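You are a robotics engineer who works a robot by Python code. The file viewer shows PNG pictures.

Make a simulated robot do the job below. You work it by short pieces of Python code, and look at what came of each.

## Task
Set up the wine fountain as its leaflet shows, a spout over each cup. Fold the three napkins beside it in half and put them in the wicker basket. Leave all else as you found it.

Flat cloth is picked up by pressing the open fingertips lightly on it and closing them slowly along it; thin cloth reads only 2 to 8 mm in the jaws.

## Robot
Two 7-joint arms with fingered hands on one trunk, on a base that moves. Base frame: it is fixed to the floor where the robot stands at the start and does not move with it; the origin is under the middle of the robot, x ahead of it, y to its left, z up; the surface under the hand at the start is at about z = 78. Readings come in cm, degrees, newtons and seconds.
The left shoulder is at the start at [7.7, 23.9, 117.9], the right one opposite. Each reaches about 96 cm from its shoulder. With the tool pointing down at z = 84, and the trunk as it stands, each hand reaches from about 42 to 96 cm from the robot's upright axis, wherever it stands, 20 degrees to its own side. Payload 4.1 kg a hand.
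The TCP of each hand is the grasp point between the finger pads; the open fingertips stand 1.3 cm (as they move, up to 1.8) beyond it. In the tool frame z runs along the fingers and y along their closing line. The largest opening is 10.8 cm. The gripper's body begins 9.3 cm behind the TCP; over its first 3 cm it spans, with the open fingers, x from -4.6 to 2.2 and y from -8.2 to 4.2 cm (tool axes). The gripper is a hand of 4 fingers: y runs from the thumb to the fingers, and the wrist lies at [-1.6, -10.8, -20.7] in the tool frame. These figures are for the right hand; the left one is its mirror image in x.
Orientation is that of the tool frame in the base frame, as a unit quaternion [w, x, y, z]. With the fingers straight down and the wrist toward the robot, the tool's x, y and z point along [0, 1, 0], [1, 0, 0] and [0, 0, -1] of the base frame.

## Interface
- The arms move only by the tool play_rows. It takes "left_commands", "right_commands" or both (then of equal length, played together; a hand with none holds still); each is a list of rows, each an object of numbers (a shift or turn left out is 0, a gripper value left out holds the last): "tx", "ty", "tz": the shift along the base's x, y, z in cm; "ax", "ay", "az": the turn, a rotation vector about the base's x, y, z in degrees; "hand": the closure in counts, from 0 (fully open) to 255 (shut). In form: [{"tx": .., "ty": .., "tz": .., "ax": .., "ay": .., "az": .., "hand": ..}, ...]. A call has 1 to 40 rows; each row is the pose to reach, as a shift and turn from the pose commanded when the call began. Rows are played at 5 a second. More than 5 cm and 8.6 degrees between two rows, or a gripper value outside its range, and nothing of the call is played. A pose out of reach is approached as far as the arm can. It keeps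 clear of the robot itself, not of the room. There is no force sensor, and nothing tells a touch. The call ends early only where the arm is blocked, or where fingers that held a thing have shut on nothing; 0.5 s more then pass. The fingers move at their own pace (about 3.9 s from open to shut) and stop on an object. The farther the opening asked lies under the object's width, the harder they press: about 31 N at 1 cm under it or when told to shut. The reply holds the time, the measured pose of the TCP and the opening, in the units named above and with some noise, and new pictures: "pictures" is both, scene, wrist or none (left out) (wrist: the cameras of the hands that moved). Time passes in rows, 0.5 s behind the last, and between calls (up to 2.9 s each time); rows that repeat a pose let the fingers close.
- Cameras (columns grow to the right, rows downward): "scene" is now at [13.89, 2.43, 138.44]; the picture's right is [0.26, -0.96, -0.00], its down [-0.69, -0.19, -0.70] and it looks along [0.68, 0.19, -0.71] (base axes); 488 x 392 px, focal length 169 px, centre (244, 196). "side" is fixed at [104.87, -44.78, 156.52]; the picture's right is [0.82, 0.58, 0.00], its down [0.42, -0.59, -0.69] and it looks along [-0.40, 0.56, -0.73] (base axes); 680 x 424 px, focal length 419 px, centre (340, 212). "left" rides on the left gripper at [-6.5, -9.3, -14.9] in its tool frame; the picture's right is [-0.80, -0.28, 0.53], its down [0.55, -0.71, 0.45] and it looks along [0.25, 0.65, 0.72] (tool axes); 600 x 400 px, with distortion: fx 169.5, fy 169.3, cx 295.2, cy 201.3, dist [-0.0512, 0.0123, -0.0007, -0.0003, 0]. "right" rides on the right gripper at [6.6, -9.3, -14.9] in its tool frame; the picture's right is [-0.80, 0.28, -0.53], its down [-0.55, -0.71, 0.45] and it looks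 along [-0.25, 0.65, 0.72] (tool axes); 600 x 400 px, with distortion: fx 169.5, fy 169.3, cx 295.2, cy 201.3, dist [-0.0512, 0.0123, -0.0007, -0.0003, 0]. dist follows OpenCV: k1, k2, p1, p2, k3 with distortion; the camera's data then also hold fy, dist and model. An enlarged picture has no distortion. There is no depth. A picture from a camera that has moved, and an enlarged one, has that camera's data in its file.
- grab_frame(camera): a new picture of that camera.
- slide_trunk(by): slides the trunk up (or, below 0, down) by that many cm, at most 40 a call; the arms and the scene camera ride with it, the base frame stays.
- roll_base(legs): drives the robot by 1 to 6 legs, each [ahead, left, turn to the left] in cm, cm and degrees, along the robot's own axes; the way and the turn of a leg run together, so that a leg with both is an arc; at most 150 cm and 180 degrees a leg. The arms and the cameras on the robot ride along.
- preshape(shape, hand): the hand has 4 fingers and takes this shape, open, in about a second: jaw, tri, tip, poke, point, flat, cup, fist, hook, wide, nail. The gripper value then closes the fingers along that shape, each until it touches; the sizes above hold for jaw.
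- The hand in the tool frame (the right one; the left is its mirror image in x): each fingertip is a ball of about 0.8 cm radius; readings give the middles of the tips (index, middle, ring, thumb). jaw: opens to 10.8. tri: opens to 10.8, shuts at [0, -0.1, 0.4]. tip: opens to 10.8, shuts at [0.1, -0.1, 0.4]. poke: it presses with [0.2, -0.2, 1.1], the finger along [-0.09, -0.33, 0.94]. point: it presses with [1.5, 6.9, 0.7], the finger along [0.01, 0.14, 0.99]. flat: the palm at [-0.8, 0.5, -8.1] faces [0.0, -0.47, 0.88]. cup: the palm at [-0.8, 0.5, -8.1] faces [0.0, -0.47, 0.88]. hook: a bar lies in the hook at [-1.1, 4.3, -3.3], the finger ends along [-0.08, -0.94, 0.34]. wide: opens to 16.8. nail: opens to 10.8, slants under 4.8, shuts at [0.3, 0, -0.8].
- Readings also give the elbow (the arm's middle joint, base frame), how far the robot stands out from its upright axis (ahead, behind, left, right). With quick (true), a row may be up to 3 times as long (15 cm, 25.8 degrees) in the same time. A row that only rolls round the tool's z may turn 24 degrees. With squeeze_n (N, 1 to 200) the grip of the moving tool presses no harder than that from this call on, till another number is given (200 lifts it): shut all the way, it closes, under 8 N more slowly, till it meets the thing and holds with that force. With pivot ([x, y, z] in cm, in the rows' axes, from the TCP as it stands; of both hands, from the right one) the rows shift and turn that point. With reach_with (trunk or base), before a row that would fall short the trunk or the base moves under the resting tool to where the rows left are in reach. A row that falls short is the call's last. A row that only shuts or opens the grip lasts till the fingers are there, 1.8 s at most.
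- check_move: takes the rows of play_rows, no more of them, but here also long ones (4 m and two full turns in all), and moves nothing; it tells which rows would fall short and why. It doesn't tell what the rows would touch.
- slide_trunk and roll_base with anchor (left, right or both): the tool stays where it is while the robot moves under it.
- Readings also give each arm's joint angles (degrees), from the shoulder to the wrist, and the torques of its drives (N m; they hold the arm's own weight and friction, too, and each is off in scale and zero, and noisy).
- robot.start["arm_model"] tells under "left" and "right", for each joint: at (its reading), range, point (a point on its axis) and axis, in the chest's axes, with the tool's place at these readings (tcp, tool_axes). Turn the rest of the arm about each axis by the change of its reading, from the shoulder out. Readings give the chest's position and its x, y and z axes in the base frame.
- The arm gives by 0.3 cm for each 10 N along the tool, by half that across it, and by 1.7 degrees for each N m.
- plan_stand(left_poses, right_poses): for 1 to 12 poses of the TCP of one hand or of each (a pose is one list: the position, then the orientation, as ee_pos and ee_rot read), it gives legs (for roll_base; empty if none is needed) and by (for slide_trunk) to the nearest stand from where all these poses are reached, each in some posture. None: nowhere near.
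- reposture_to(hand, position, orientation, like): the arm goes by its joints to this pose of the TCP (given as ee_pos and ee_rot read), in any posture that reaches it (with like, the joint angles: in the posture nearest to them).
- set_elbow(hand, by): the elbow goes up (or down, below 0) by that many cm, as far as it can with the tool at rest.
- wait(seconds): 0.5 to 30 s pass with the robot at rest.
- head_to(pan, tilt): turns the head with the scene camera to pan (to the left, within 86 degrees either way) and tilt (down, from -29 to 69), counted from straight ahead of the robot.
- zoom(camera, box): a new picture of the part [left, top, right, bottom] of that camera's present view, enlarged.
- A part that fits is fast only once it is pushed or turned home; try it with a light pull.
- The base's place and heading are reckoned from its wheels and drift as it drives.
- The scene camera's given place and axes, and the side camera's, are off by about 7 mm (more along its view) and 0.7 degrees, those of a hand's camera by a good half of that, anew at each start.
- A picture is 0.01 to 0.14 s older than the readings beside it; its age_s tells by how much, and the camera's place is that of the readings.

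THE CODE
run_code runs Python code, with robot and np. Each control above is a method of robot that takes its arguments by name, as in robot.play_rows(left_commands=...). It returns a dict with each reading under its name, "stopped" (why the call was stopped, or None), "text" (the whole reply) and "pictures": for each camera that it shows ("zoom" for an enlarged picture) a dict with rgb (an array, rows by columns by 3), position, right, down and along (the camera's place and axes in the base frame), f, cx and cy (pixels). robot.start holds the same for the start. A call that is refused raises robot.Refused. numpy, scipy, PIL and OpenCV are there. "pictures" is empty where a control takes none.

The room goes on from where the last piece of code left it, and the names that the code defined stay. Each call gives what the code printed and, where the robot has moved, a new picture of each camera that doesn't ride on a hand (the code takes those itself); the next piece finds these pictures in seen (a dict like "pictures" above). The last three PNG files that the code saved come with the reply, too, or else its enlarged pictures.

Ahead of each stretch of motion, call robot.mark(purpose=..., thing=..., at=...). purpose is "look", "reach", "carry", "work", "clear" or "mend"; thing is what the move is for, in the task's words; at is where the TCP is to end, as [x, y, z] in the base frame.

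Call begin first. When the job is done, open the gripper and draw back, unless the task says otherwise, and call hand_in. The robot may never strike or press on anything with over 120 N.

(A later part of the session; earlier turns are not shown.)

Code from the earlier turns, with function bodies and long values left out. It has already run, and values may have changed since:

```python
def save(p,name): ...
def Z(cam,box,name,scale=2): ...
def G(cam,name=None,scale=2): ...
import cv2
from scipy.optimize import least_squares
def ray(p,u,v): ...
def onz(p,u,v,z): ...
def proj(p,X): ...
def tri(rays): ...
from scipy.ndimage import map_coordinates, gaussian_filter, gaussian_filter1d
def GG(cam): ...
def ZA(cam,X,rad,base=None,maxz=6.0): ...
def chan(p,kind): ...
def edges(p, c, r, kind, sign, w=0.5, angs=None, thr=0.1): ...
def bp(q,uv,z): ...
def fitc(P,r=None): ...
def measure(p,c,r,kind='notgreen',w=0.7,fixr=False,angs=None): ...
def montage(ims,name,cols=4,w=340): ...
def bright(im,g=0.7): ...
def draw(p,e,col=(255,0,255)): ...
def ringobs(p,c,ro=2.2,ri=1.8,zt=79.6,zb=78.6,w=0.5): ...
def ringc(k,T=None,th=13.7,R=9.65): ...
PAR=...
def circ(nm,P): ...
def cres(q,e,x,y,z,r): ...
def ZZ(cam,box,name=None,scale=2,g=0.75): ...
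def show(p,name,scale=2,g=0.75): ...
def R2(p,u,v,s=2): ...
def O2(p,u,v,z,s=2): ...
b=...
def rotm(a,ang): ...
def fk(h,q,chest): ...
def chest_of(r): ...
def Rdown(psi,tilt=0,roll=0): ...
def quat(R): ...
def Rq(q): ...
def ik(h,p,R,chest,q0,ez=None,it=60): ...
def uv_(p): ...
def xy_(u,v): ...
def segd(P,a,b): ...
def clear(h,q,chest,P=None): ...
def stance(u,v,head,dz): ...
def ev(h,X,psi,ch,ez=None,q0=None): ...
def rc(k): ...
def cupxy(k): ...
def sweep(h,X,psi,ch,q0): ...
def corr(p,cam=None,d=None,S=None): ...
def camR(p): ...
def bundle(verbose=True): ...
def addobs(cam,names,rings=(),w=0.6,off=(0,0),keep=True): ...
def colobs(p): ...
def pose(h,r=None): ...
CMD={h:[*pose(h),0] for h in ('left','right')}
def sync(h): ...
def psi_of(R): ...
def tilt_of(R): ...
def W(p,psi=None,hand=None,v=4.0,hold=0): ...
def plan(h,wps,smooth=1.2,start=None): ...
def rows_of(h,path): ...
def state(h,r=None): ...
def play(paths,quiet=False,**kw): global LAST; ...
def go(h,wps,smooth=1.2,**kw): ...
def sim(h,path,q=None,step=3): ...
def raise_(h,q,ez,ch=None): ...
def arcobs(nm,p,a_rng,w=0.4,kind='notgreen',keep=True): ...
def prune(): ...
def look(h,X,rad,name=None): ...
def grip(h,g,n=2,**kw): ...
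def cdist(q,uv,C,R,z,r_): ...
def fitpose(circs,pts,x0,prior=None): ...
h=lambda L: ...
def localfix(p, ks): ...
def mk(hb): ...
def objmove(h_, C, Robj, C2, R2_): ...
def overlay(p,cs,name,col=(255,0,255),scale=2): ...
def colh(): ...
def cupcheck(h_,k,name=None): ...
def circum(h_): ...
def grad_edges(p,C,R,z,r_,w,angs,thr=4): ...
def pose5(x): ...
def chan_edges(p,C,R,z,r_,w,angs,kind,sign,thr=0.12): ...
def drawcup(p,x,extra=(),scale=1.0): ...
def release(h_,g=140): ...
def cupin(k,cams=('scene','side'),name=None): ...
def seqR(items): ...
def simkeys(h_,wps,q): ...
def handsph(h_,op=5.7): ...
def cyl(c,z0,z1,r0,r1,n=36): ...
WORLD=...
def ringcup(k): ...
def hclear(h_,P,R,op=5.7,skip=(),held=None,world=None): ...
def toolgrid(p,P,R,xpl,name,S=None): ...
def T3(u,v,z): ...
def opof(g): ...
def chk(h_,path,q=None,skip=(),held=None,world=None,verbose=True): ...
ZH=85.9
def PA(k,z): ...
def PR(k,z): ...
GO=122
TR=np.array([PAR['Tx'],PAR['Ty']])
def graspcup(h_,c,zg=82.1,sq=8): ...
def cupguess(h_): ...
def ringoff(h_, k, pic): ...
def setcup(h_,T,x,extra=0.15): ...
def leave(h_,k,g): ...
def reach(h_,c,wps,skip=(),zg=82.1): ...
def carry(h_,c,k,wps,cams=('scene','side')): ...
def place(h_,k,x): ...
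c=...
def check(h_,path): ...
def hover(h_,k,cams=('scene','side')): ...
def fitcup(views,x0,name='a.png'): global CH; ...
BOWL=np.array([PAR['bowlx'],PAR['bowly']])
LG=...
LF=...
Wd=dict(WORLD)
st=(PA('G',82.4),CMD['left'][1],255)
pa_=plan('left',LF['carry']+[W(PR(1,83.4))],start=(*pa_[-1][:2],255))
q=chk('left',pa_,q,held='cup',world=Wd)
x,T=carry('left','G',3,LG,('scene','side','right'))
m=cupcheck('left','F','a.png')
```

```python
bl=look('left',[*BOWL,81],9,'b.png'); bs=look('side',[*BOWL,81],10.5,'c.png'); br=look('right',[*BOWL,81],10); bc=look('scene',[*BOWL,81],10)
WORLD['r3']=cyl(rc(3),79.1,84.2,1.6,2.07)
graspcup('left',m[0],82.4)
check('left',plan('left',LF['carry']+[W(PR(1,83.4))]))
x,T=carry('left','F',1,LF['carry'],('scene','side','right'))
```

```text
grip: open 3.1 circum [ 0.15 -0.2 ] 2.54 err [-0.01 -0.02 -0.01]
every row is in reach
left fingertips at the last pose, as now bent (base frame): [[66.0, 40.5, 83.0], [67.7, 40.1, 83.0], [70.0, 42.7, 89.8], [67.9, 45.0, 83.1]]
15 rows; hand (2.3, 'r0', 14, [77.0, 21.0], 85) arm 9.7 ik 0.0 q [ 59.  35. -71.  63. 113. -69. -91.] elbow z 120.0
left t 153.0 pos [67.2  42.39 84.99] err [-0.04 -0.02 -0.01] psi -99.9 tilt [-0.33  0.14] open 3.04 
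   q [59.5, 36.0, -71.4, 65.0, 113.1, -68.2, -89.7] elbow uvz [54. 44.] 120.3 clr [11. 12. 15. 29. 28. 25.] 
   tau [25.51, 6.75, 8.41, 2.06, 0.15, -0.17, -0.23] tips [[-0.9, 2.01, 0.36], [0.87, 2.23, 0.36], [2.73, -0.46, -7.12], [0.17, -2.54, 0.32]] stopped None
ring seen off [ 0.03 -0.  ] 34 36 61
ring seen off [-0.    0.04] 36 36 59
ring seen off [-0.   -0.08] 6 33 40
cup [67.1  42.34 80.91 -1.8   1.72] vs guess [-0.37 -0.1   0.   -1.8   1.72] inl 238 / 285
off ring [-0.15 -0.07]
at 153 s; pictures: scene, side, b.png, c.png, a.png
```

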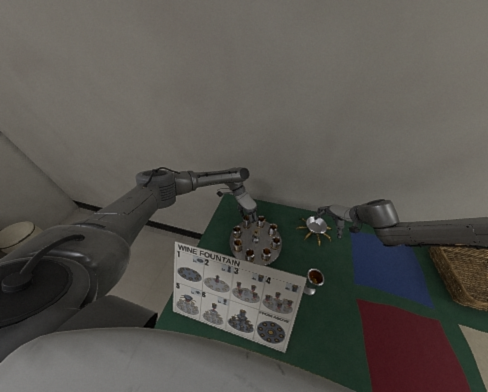

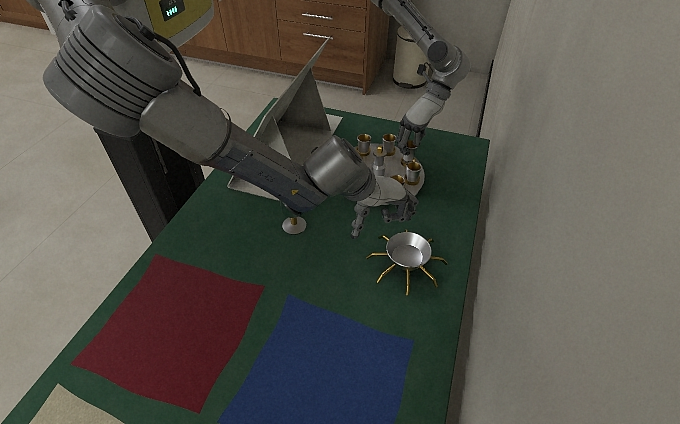

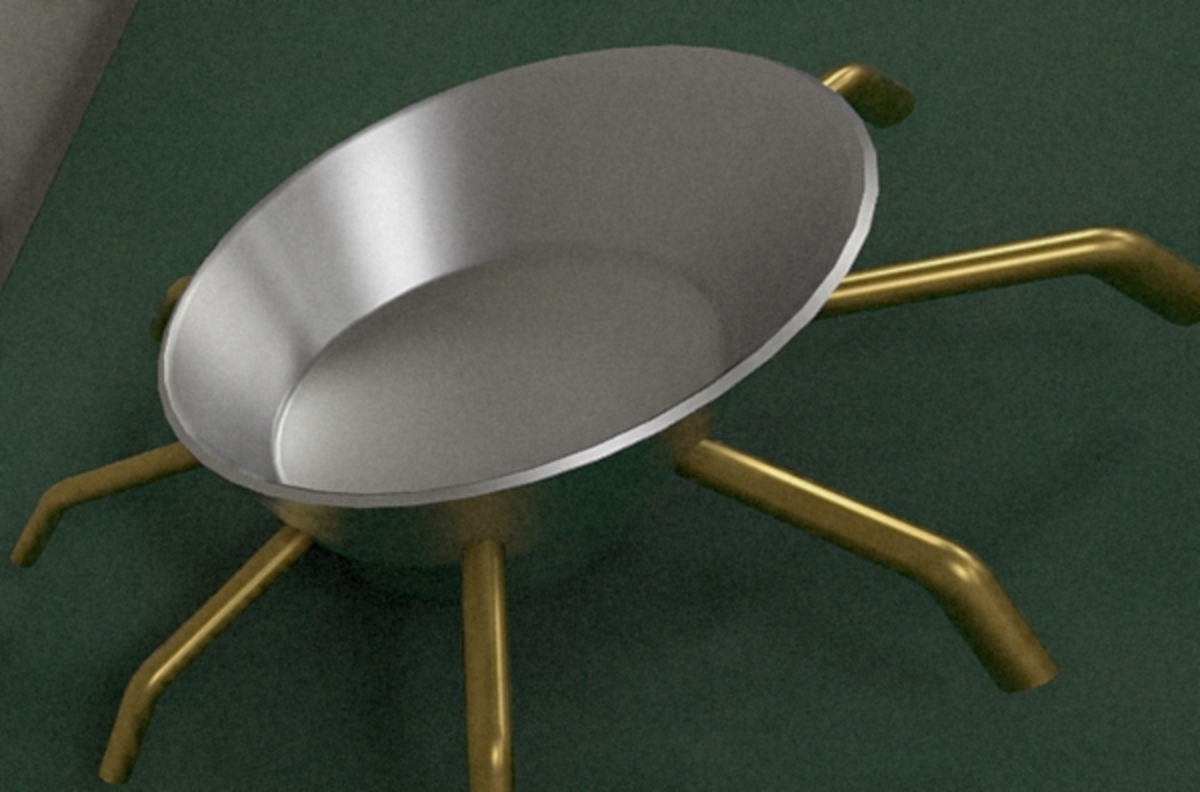

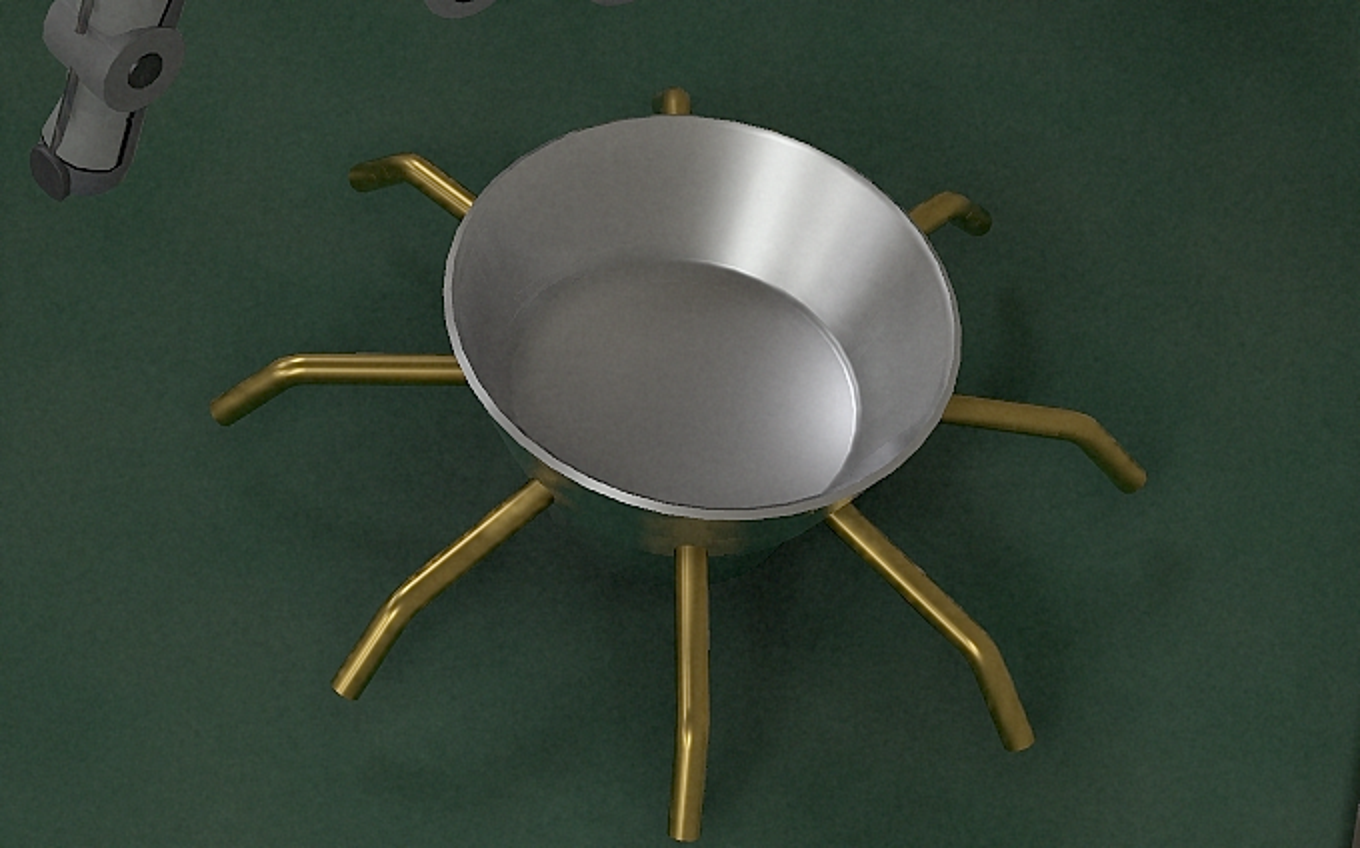

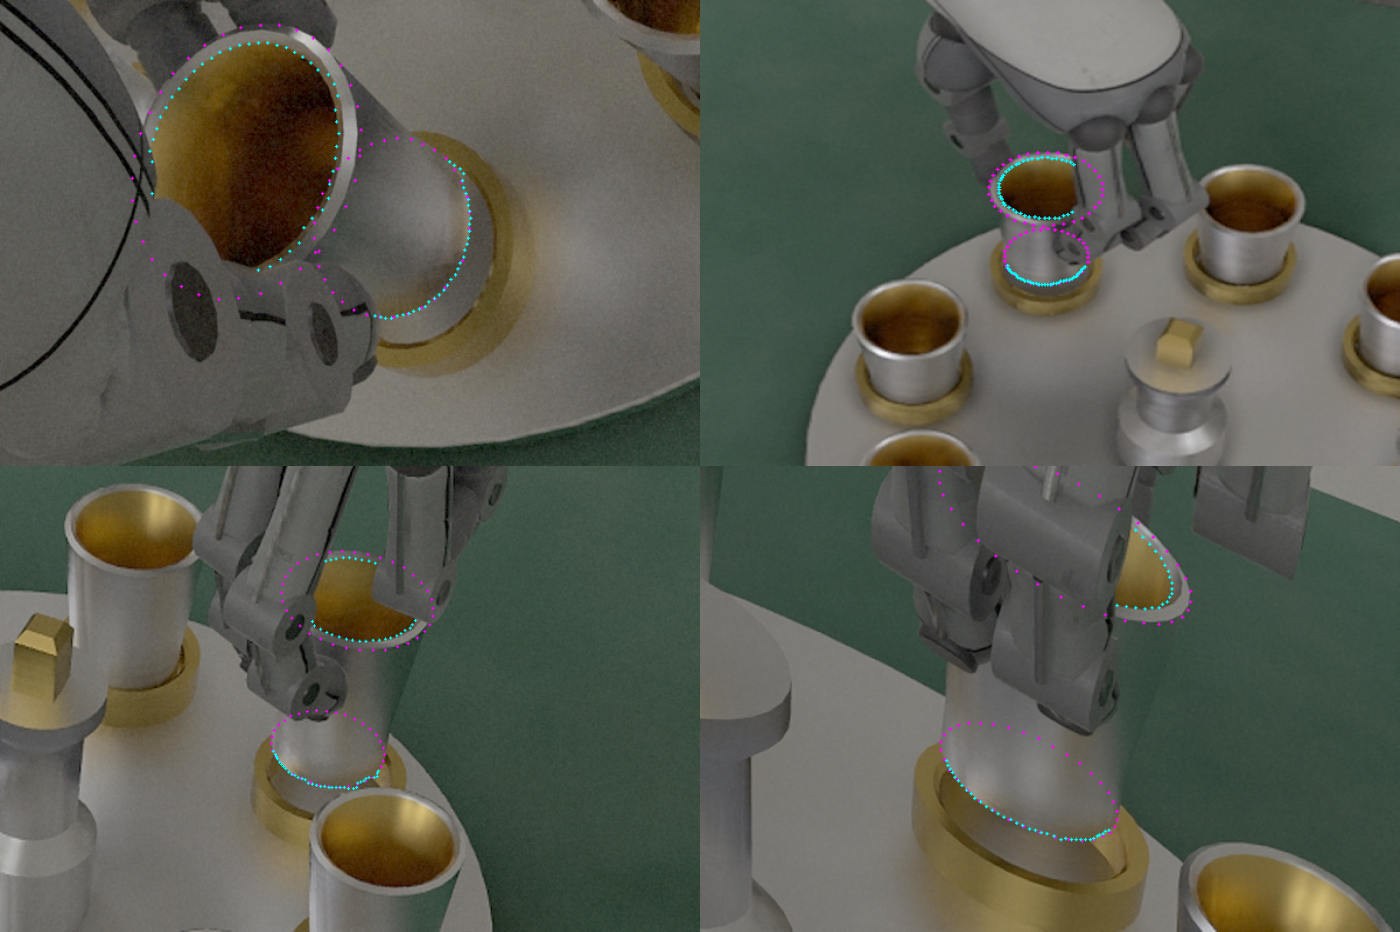

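```python
place('left',1,x); leave('left',1,142)
robot.mark(purpose='clear',thing='cup',at=[*map(float,xy_(72,42)),94])
path=plan('left',[W(CMD['left'][0]+[0,0,3.2],v=1.6),W(T3(76,27,89.5),-92,v=3),W(T3(72,42,93),-60)]); chk('left',path,skip=['r1']); r=play({'left':path})
ims=cupin(1,('scene','side'))
# bowl spouts from the earlier views
def fit_spouts(obs,x0):
    def f(x):
        o=[]
        for p,uv in obs:
            q=corr(p); a=np.radians(x[0]+45*np.arange(8)); P=np.c_[BOWL[0]+x[1]*np.cos(a),BOWL[1]+x[1]*np.sin(a),np.full(8,x[2])]; c=proj(q,P)
            for t in uv:
                i=np.argmin(np.linalg.norm(c-t,axis=1)); o+=list((c[i]-t)/q['f']*np.linalg.norm(P[i]-q['position']))
        return np.array(o)
    best=min((least_squares(f,[a0,*x0[1:]]) for a0 in range(0,45,9)),key=lambda s:s.cost); return best.x,np.abs(best.fun).max()
print('tips',fit_spouts([(bs,h([(218,415),(344,692),(684,836),(1018,743),(1137,483),(355,182)])),(bl,h([(1030,680),(113,779),(20,562)]))],[0,9.3,79]))
print('knees',fit_spouts([(bs,h([(290,369),(402,603),(692,728),(977,643),(1083,425),(408,167),(951,205)])),(bl,h([(950,570),(150,682),(57,497),(1112,250)]))],[0,8,80.5]))
for nm,P_,uv in (('root',bs,(691,550)),('root',bl,(484,545))):
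    print([ (z,round(float(np.linalg.norm(O2(P_,*uv,z)[:2]-BOWL)),2)) for z in (80.5,81,81.5,82)])
print([ (z,round(float(np.linalg.norm(O2(bs,685,260,z)[:2]-BOWL)),2),round(float(np.linalg.norm(O2(bs,860,410,z)[:2]-BOWL)),2)) for z in (80,80.5,81,81.5)])
```

```text
set: err [-0.08 -0.03  0.07] open 3.14
opened 4.75
10 rows; hand (1.6, 'r0', 0, [77.0, 21.0], 84) arm 10.4 ik 0.0 q [ 50.  71. -68.  93. 116. -47. -63.] elbow z 129.0
left t 158.7 pos [57.01 60.87 92.98] err [ 0.01  0.05 -0.02] psi -60.0 tilt [-0.08 -0.14] open 4.75 
   q [50.6, 71.7, -68.6, 93.7, 116.3, -46.6, -62.5] elbow uvz [41. 62.] 129.2 clr [25. 23. 22. 23. 22. 17.] 
   tau [18.72, 11.96, 10.11, 1.15, -0.11, 0.14, -0.26] tips [[-0.98, 3.08, 0.36], [0.92, 3.27, 0.31], [2.72, -0.78, -6.03], [0.25, -3.23, 0.34]] stopped None
ring 1 scene rim off [-0.07 -0.02] 31
ring 1 side rim off [ 0.02 -0.08] 45
tips (array([29.96,  9.12, 79.26]), np.float64(0.17306078434212324))
knees (array([29.78,  7.77, 80.93]), np.float64(0.16772995165100016))
[(80.5, 3.35), (81, 3.72), (81.5, 4.08), (82, 4.44)]
[(80.5, 3.19), (81, 3.63), (81.5, 4.06), (82, 4.5)]
[(80, 4.31, 3.72), (80.5, 3.9, 3.57), (81, 3.48, 3.46), (81.5, 3.07, 3.39)]
at 159 s; pictures: scene, side, 507_zoom.png, 509_zoom.png
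```

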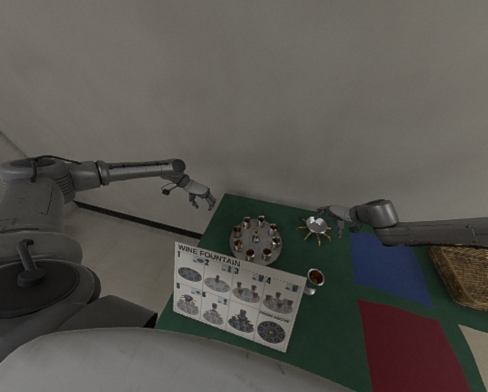

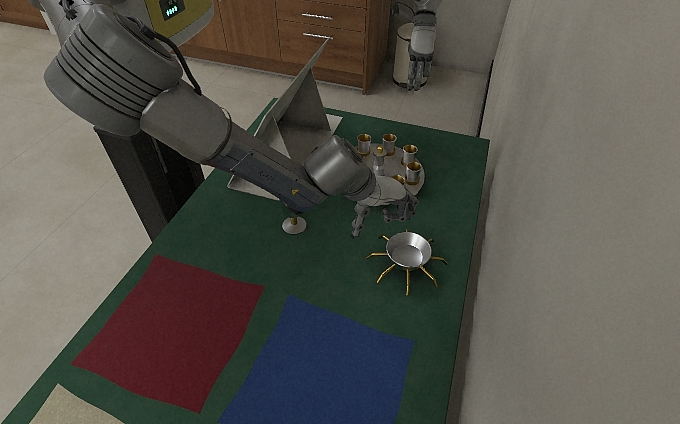

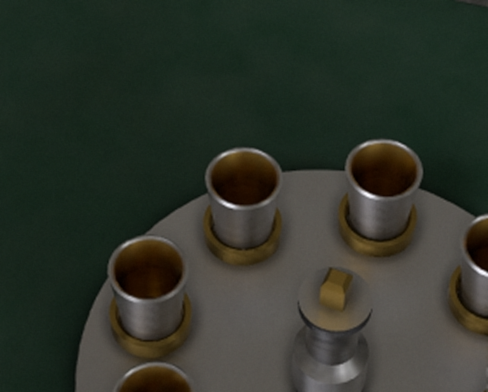

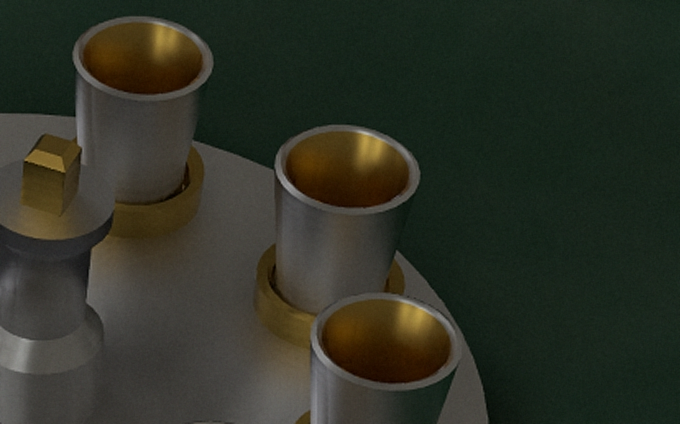

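```python
WORLD['r1']=cyl(rc(1),79.1,84.2,1.6,2.07)
robot.mark(purpose='reach',thing='spout bowl of the wine fountain',at=[*map(float,BOWL),83.5])
LAST=robot.preshape(shape='wide',hand='right'); CMD['right'][2]=0; print(LAST['right_fingertips'],LAST['right_opening'])
R0=Rdown(60); PB=np.r_[BOWL,0]-R0@[-0.85,0,0]
path=plan('right',[W([*PB[:2],89],60,66,v=1.6),W([*PB[:2],87],v=1.2)]); check('right',path+plan('right',[W([*PB[:2],83.4])],start=path[-1]))
r=play({'right':path})
p=look('right',[*BOWL,83],7,'a.png'); mb=measure(p,np.r_[BOWL,PAR['bowlz']],PAR['bowlr'],w=0.5,fixr=True); print(mb[0][:2]-BOWL,len(mb[2]))
look('side',[*BOWL,85],10,'b.png');
```

```text
[[0.91, 9.1, -1.72], [-0.85, 8.98, -1.74], [-2.92, 8.32, -1.71], [-0.94, -9.03, -1.59]] 16.37
every row is in reach
right fingertips at the last pose, as now bent (base frame): [[86.9, 19.9, 85.2], [88.4, 18.9, 85.1], [89.8, 17.3, 85.1], [79.5, 3.3, 85.0]]
right t 162.3 pos [83.15 11.64 86.97] err [ 0.01  0.01 -0.03] psi 60.1 tilt [ 0.11 -0.03] open 12.38 
   q [74.8, 46.6, -120.5, 78.8, 14.0, -0.7, 84.4] elbow uvz [ 55. -36.] 130.0 clr [30. 31. 28. 28. 29. 23.] 
   tau [23.11, 9.06, 6.66, -2.97, 0.01, 0.15, 0.03] tips [[0.81, 6.9, -0.13], [-0.97, 7.06, -0.15], [-2.78, 7.02, -0.46], [-0.86, -6.9, -0.35]] stopped None
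[ 0.08 -0.01] 35
at 162 s; pictures: scene, side, a.png, b.png
```

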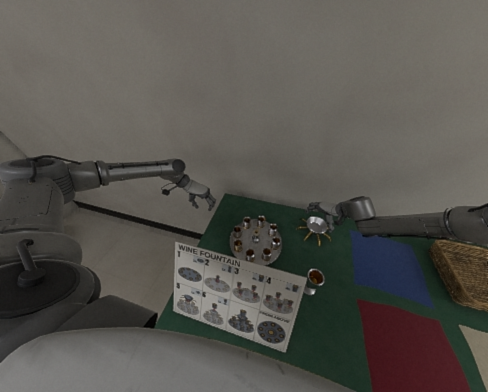

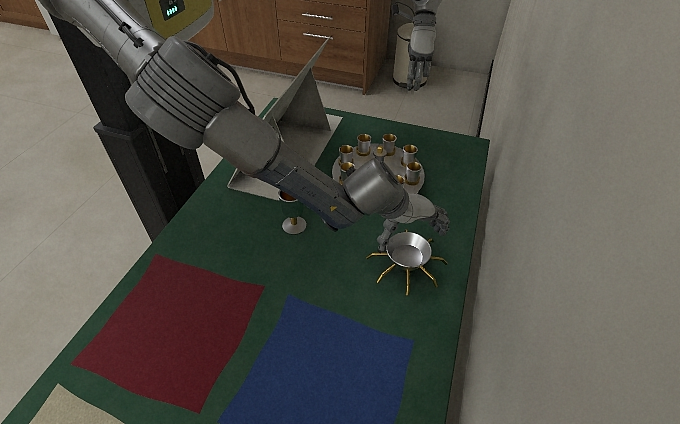

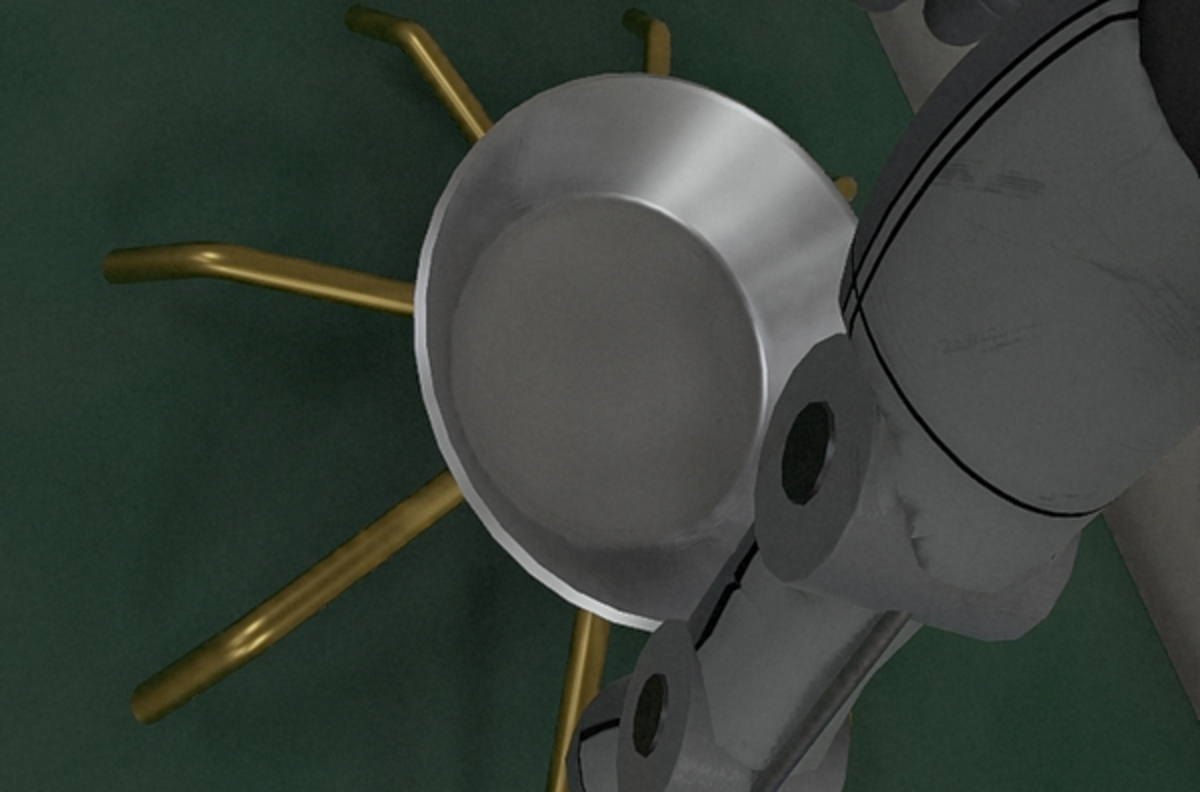

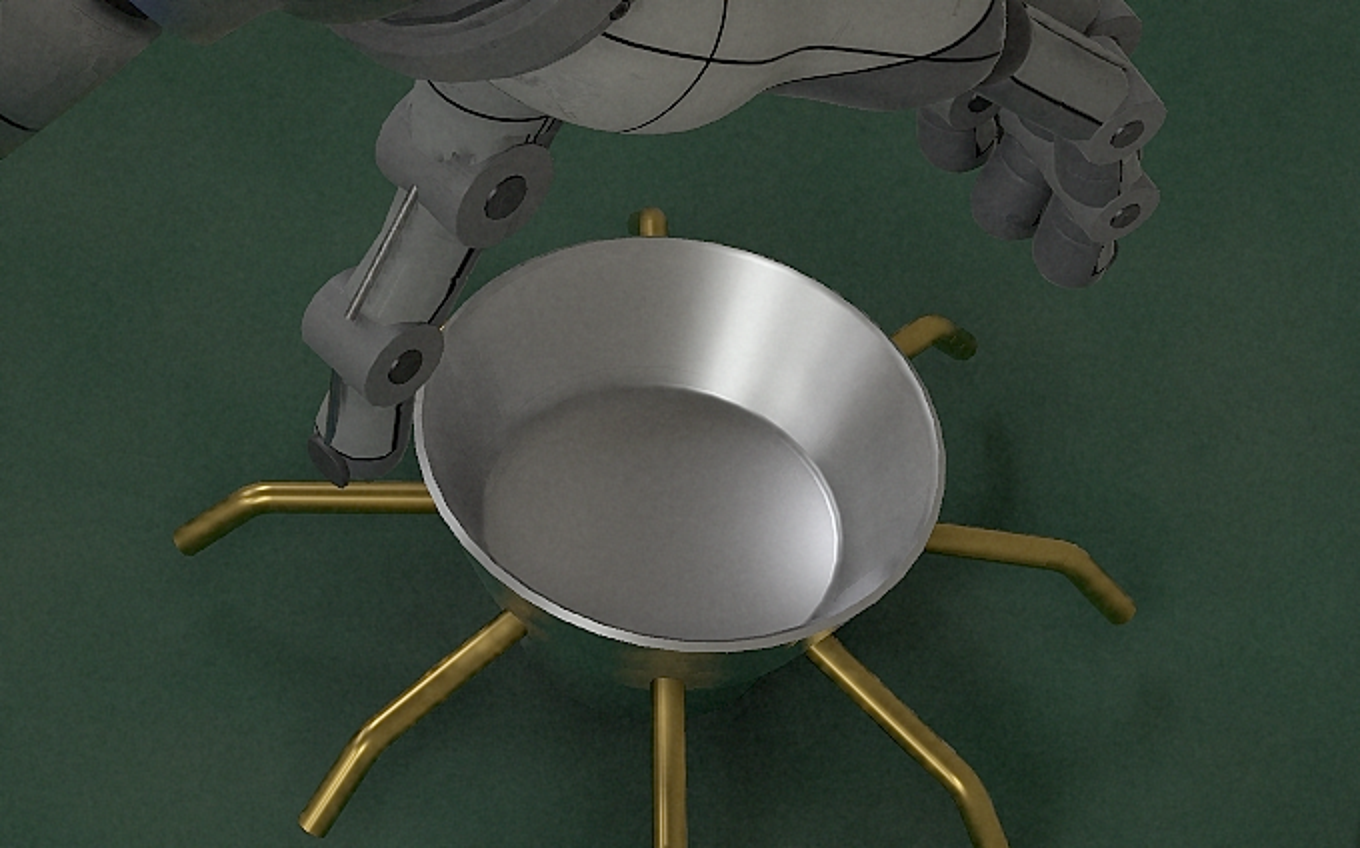

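```python
import matplotlib; matplotlib.use('Agg'); import matplotlib.pyplot as plt
b=GG('right'); TH=[];RR=[]
c=np.r_[mb[0][:2],PAR['bowlz']]
for a0 in range(70,231,32):
    pz=ZA('right',c+5*np.array([np.cos(np.radians(a0)),np.sin(np.radians(a0)),0]),1.8,b,maxz=7); pz['st']=1
    an=np.arange(a0-16,a0+16,0.5); e=edges(pz,c,5.0,'blue',1,0.15,an,0.05); P=bp(corr(pz),e,c[2])-c
    TH+=list(np.degrees(np.arctan2(P[:,1],P[:,0]))%360); RR+=list(np.hypot(P[:,0],P[:,1]))
TH=np.array(TH);RR=np.array(RR); 
plt.figure(figsize=(14,4)); plt.plot(TH,RR,'.'); [plt.axvline(29.9+45*k,c='r') for k in range(1,5)]; plt.ylim(np.median(RR)-.1,np.median(RR)+.1); plt.savefig('a.png')
```

```text
Traceback (most recent call last):
  File "code71", line 2, in <module>
    import matplotlib; matplotlib.use('Agg'); import matplotlib.pyplot as plt
    ^^^^^^^^^^^^^^^^^
ModuleNotFoundError: No module named 'matplotlib'
at 162 s; pictures: none, as the robot has not moved
```

```python
b=GG('right'); TH=[];RR=[]
c=np.r_[mb[0][:2],PAR['bowlz']]
for a0 in range(70,231,32):
    pz=ZA('right',c+5*np.array([np.cos(np.radians(a0)),np.sin(np.radians(a0)),0]),1.8,b,maxz=7); pz['st']=1
    an=np.arange(a0-16,a0+16,0.5); e=edges(pz,c,5.0,'blue',1,0.15,an,0.05); P=bp(corr(pz),e,c[2])-c
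    TH+=list(np.degrees(np.arctan2(P[:,1],P[:,0]))%360); RR+=list(np.hypot(P[:,0],P[:,1]))
TH=np.array(TH);RR=np.array(RR); im=np.full((400,1400,3),255,np.uint8)
for t,r_ in zip(TH,RR): cv2.circle(im,(int((t-50)*7),int(200-(r_-np.median(RR))*2000)),2,(0,0,200),-1)
for k in range(1,5): cv2.line(im,(int((29.9+45*k-50)*7),0),(int((29.9+45*k-50)*7),400),(255,0,0),1)
save(im,'a.png')
d=RR-gaussian_filter1d(RR,15); d=np.clip(d,-.03,.03)
print(sorted([(round(abs((d*np.exp(1j*np.radians(TH)*N)).mean()),4),N,round(np.degrees(np.angle((d*np.exp(1j*np.radians(TH)*N)).mean()))/N,1)) for N in range(16,65)])[-4:])
```

```text
[(np.float64(0.0013), 37, np.float64(-4.3)), (np.float64(0.0023), 39, np.float64(-0.4)), (np.float64(0.0024), 41, np.float64(-2.6)), (np.float64(0.0039), 40, np.float64(2.9))]
at 162 s; pictures: a.png
```

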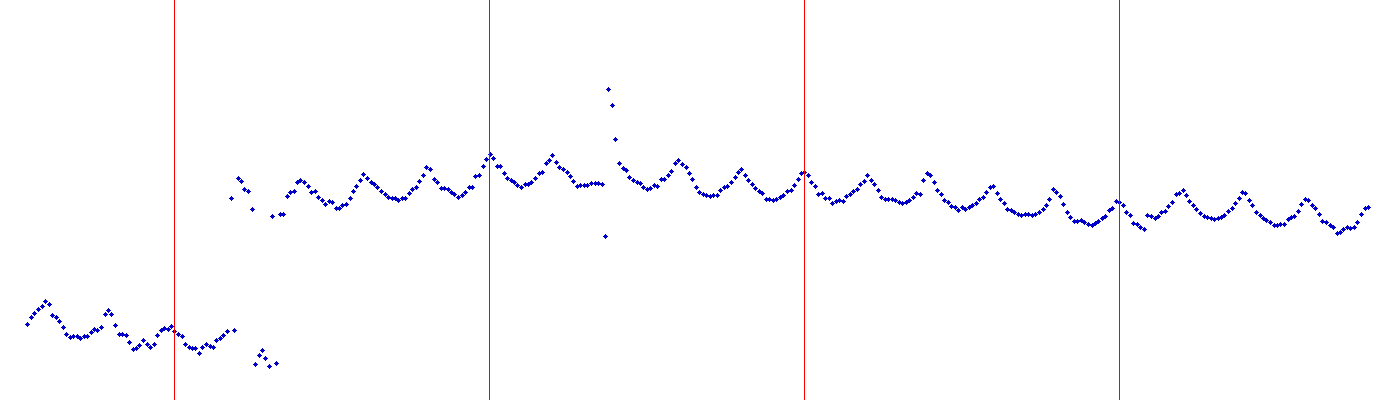

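```python
PB=np.r_[mb[0][:2],83.45]-R0@[-0.85,0,0]
path=plan('right',[W(PB,v=1.2,hand=75)]); path+=[(PB,R0,75),(PB,R0,255)]
r=play({'right':path},squeeze_n=15)
p=look('right',[*BOWL,83],7,'a.png'); look('side',[*BOWL,83],10,'b.png');
```

```text
right t 165.5 pos [83.21 11.62 83.41] err [-0.01  0.   -0.04] psi 60.1 tilt [0. 0.] open 9.27 
   q [69.9, 44.0, -117.9, 73.5, 13.8, 0.2, 82.1] elbow uvz [ 55. -36.] 126.6 clr [29. 29. 27. 28. 29. 23.] 
   tau [22.32, 8.74, 6.94, -2.07, -0.12, 0.22, -0.01] tips [[0.9, 4.91, 0.5], [-0.96, 5.23, 0.34], [-2.89, 5.07, -0.04], [-0.56, -5.43, 0.32]] stopped None
at 165 s; pictures: scene, side, a.png, b.png
```

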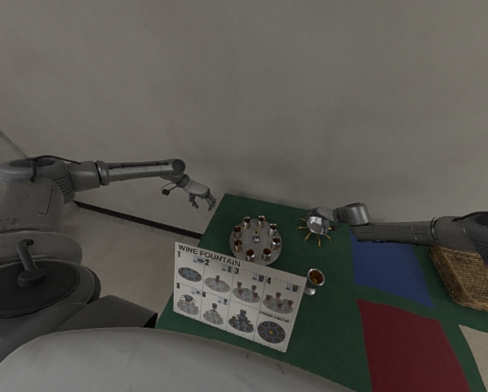

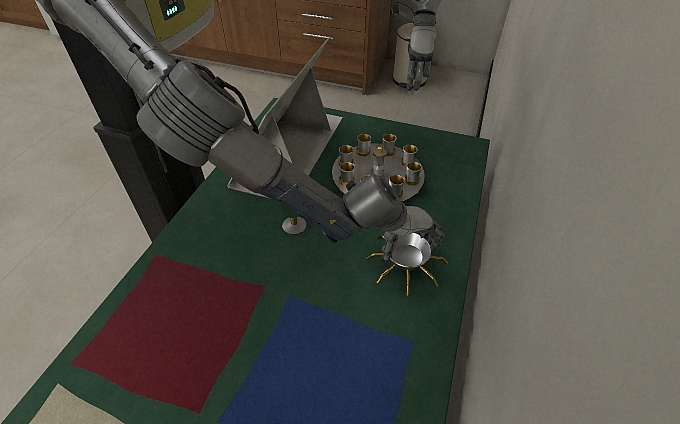

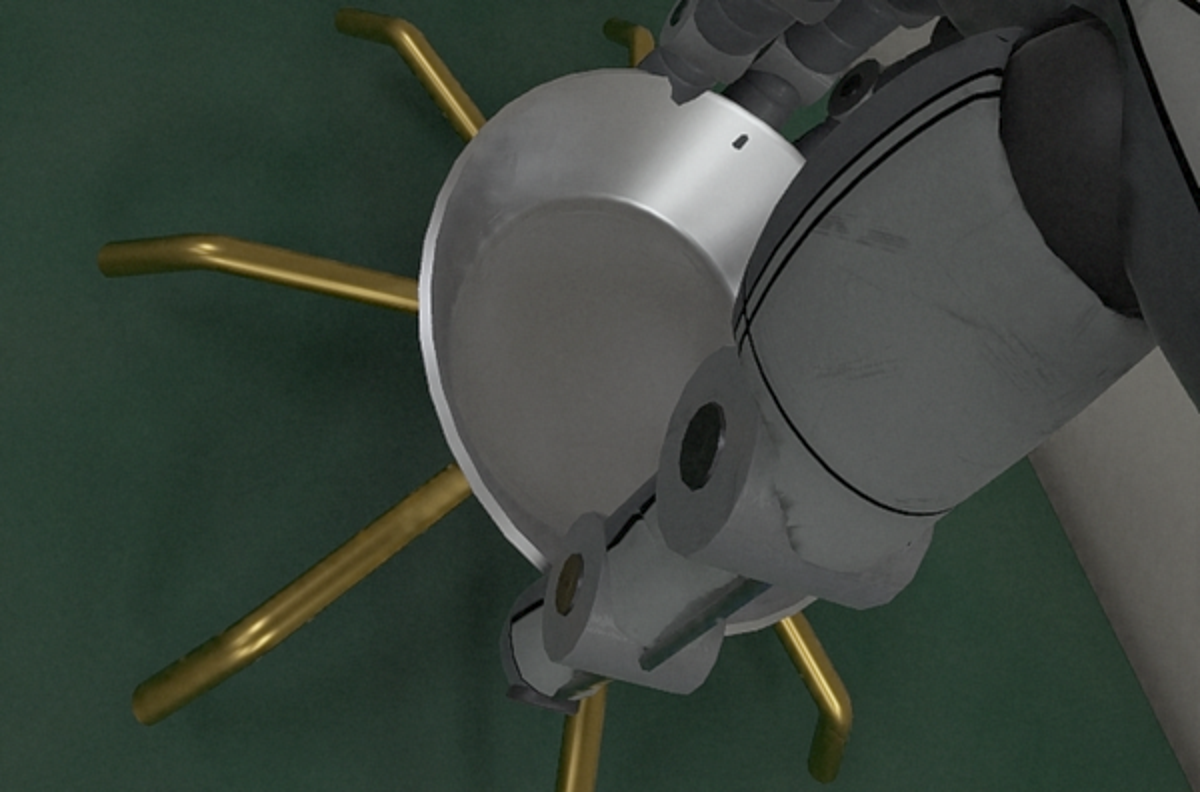

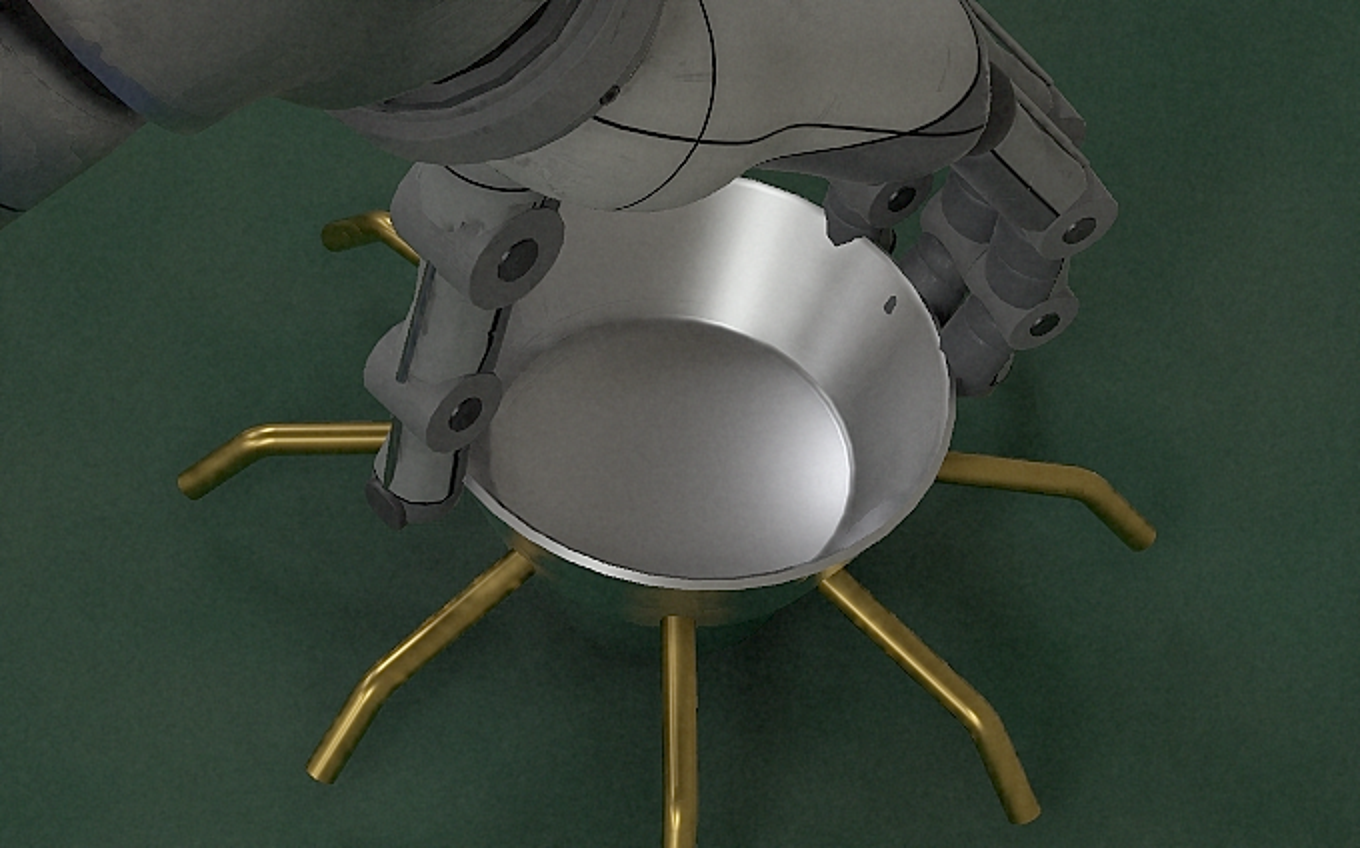

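```python
robot.mark(purpose='carry',thing='spout bowl of the wine fountain',at=[*map(float,TR),91.5])
r=go('right',[W(PB+[0,0,1],v=0.6),W(PB+[0,0,4],v=1.5)])
p=look('right',[*BOWL,87],7,'a.png'); look('side',[*BOWL,86],10,'b.png');
```

```text
right t 167.0 pos [83.28 11.61 87.44] err [ 0.06 -0.01 -0.01] psi 60.1 tilt [ 0.11 -0.03] open 9.17 
   q [75.4, 46.9, -120.8, 79.4, 14.9, -0.8, 83.9] elbow uvz [ 55. -36.] 130.5 clr [30. 31. 28. 28. 29. 23.] 
   tau [24.26, 9.43, 7.79, -2.07, -0.11, 0.06, 0.07] tips [[0.9, 4.91, 0.5], [-0.96, 5.23, 0.34], [-2.74, 5.08, 0.01], [-0.65, -5.49, 0.34]] stopped None
at 167 s; pictures: scene, side, a.png, b.png
```

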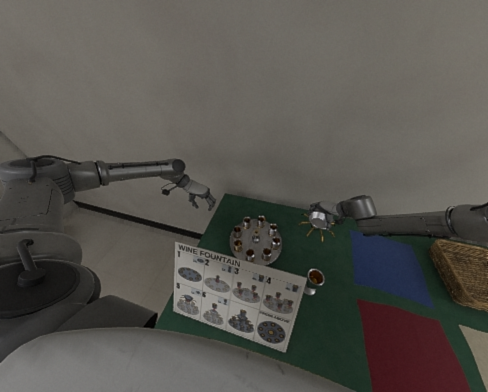

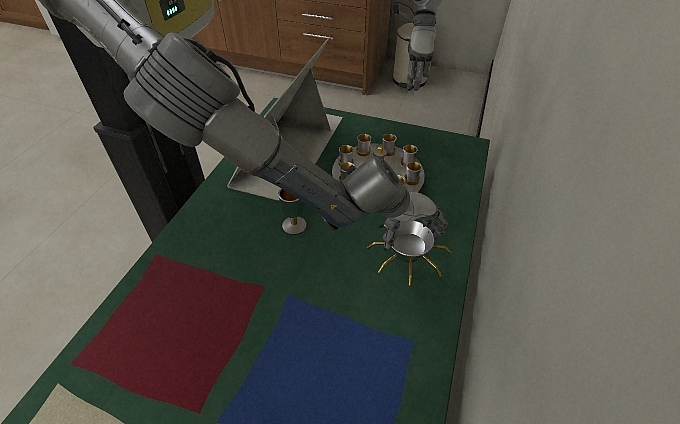

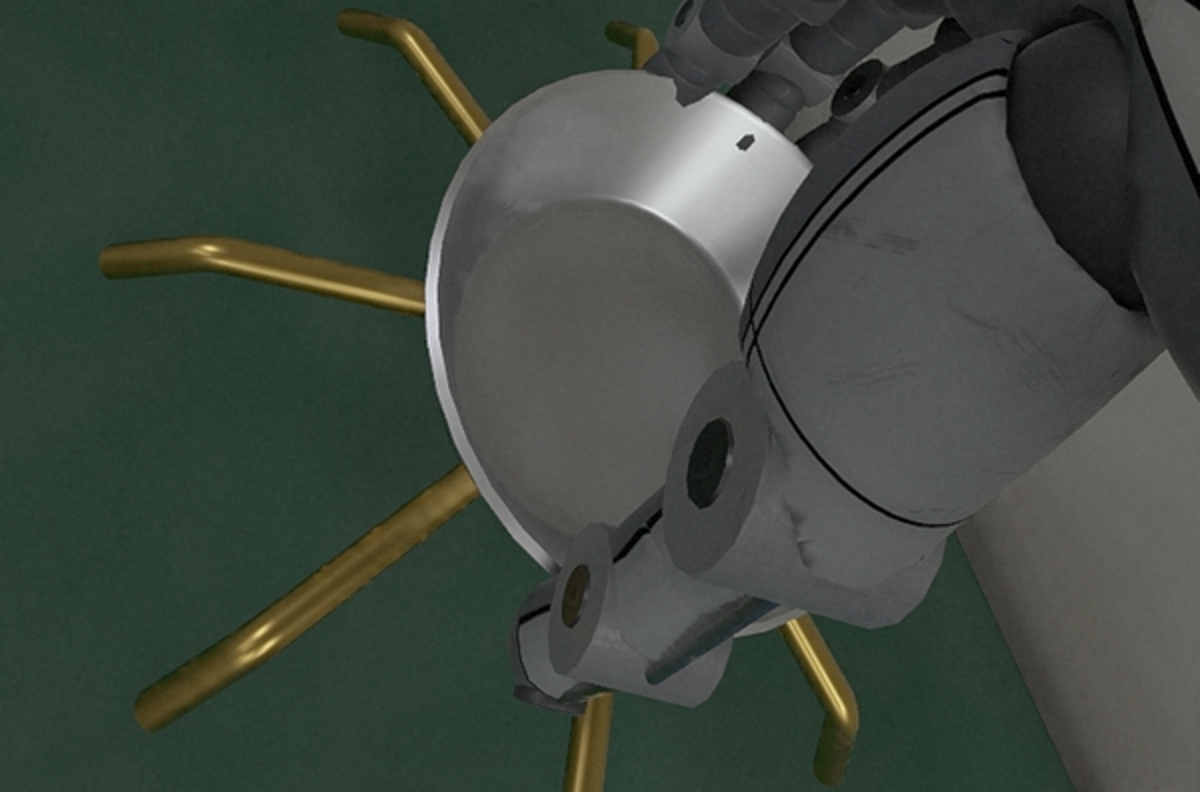

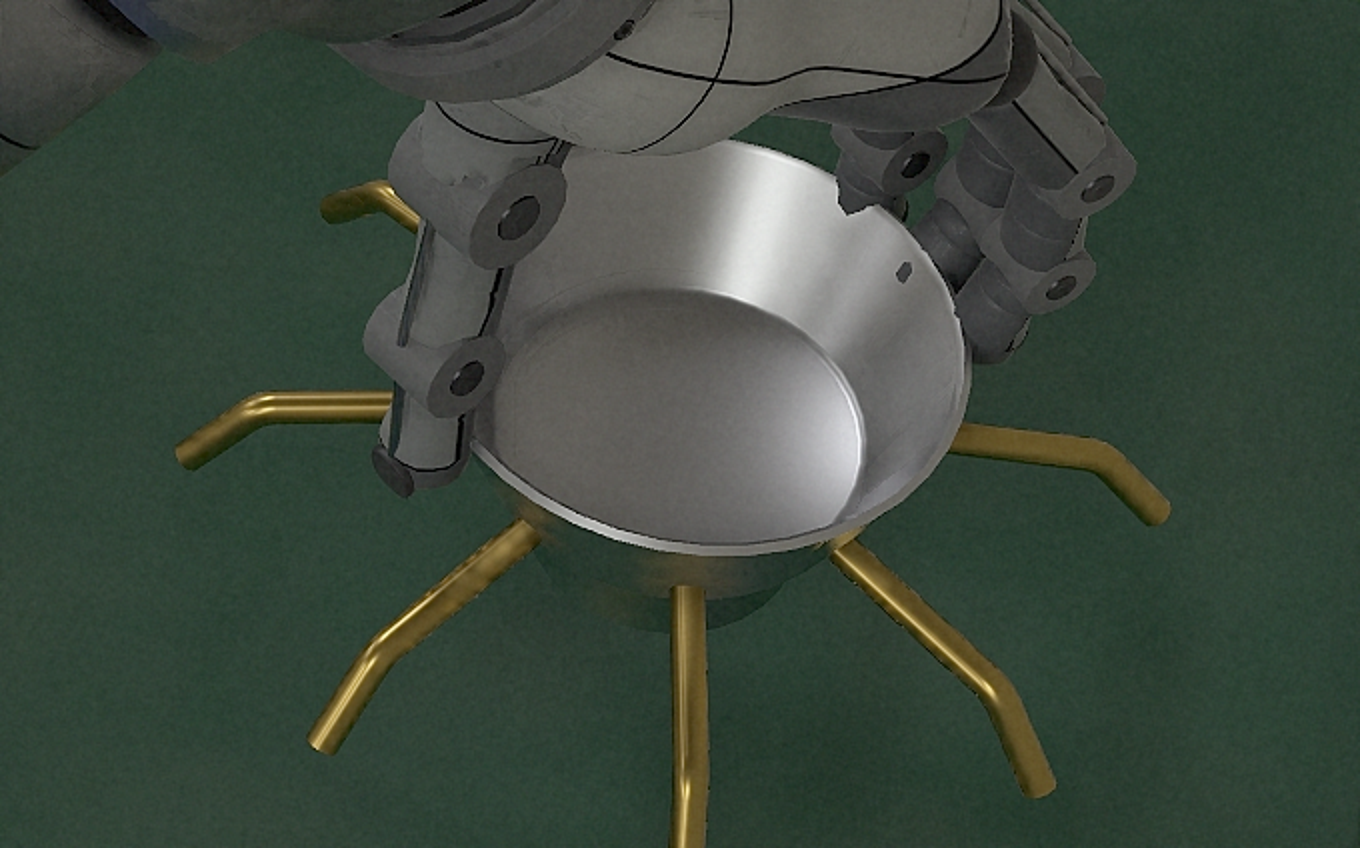

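```python
R1=Rdown(88.8); PT=np.r_[TR,0]-R1@[-0.85,0,0]
path=plan('right',[W(PB+[-1,1.5,9],62,v=2.5),W([*(PT[:2]*.6+PB[:2]*.4),95],78,v=3),W([*PT[:2],95],88.8,v=2.5),W([*PT[:2],94],v=1)])
Wd={k:v for k,v in WORLD.items() if k!='bowl'}; chk('right',path,world=Wd); check('right',path+plan('right',[W([*PT[:2],91])],start=path[-1]))
r=play({'right':path})
V4=[look(c,[*TR,91],10.5) for c in ('right','side','scene','left')]
for p_,n in zip(V4[1:],('a.png','b.png','c.png')): show(p_,n)
```

```text
16 rows; hand (5.2, 'col', 15, [69.0, 15.0], 94) arm 15.5 ik 0.0 q [  92.   26. -125.   96.   14.   -9.   87.] elbow z 137.0
every row is in reach
right fingertips at the last pose, as now bent (base frame): [[60.6, 39.1, 90.5], [62.5, 39.3, 90.6], [64.2, 39.2, 91.0], [61.9, 28.6, 90.7]]
right t 170.7 pos [61.37 34.2  94.02] err [-0.    0.04  0.02] psi 88.6 tilt [-0.11  0.23] open 9.04 
   q [92.1, 26.8, -123.8, 97.9, 17.7, -10.2, 82.9] elbow uvz [ 60. -21.] 136.7 clr [28. 24. 17. 15. 16. 10.] 
   tau [23.22, 6.94, 8.51, -1.1, -0.44, 0.09, 0.09] tips [[0.9, 4.9, 0.42], [-0.96, 5.23, 0.34], [-2.74, 5.08, 0.01], [-0.72, -5.45, 0.27]] stopped None
at 171 s; pictures: scene, side, a.png, b.png, c.png
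```

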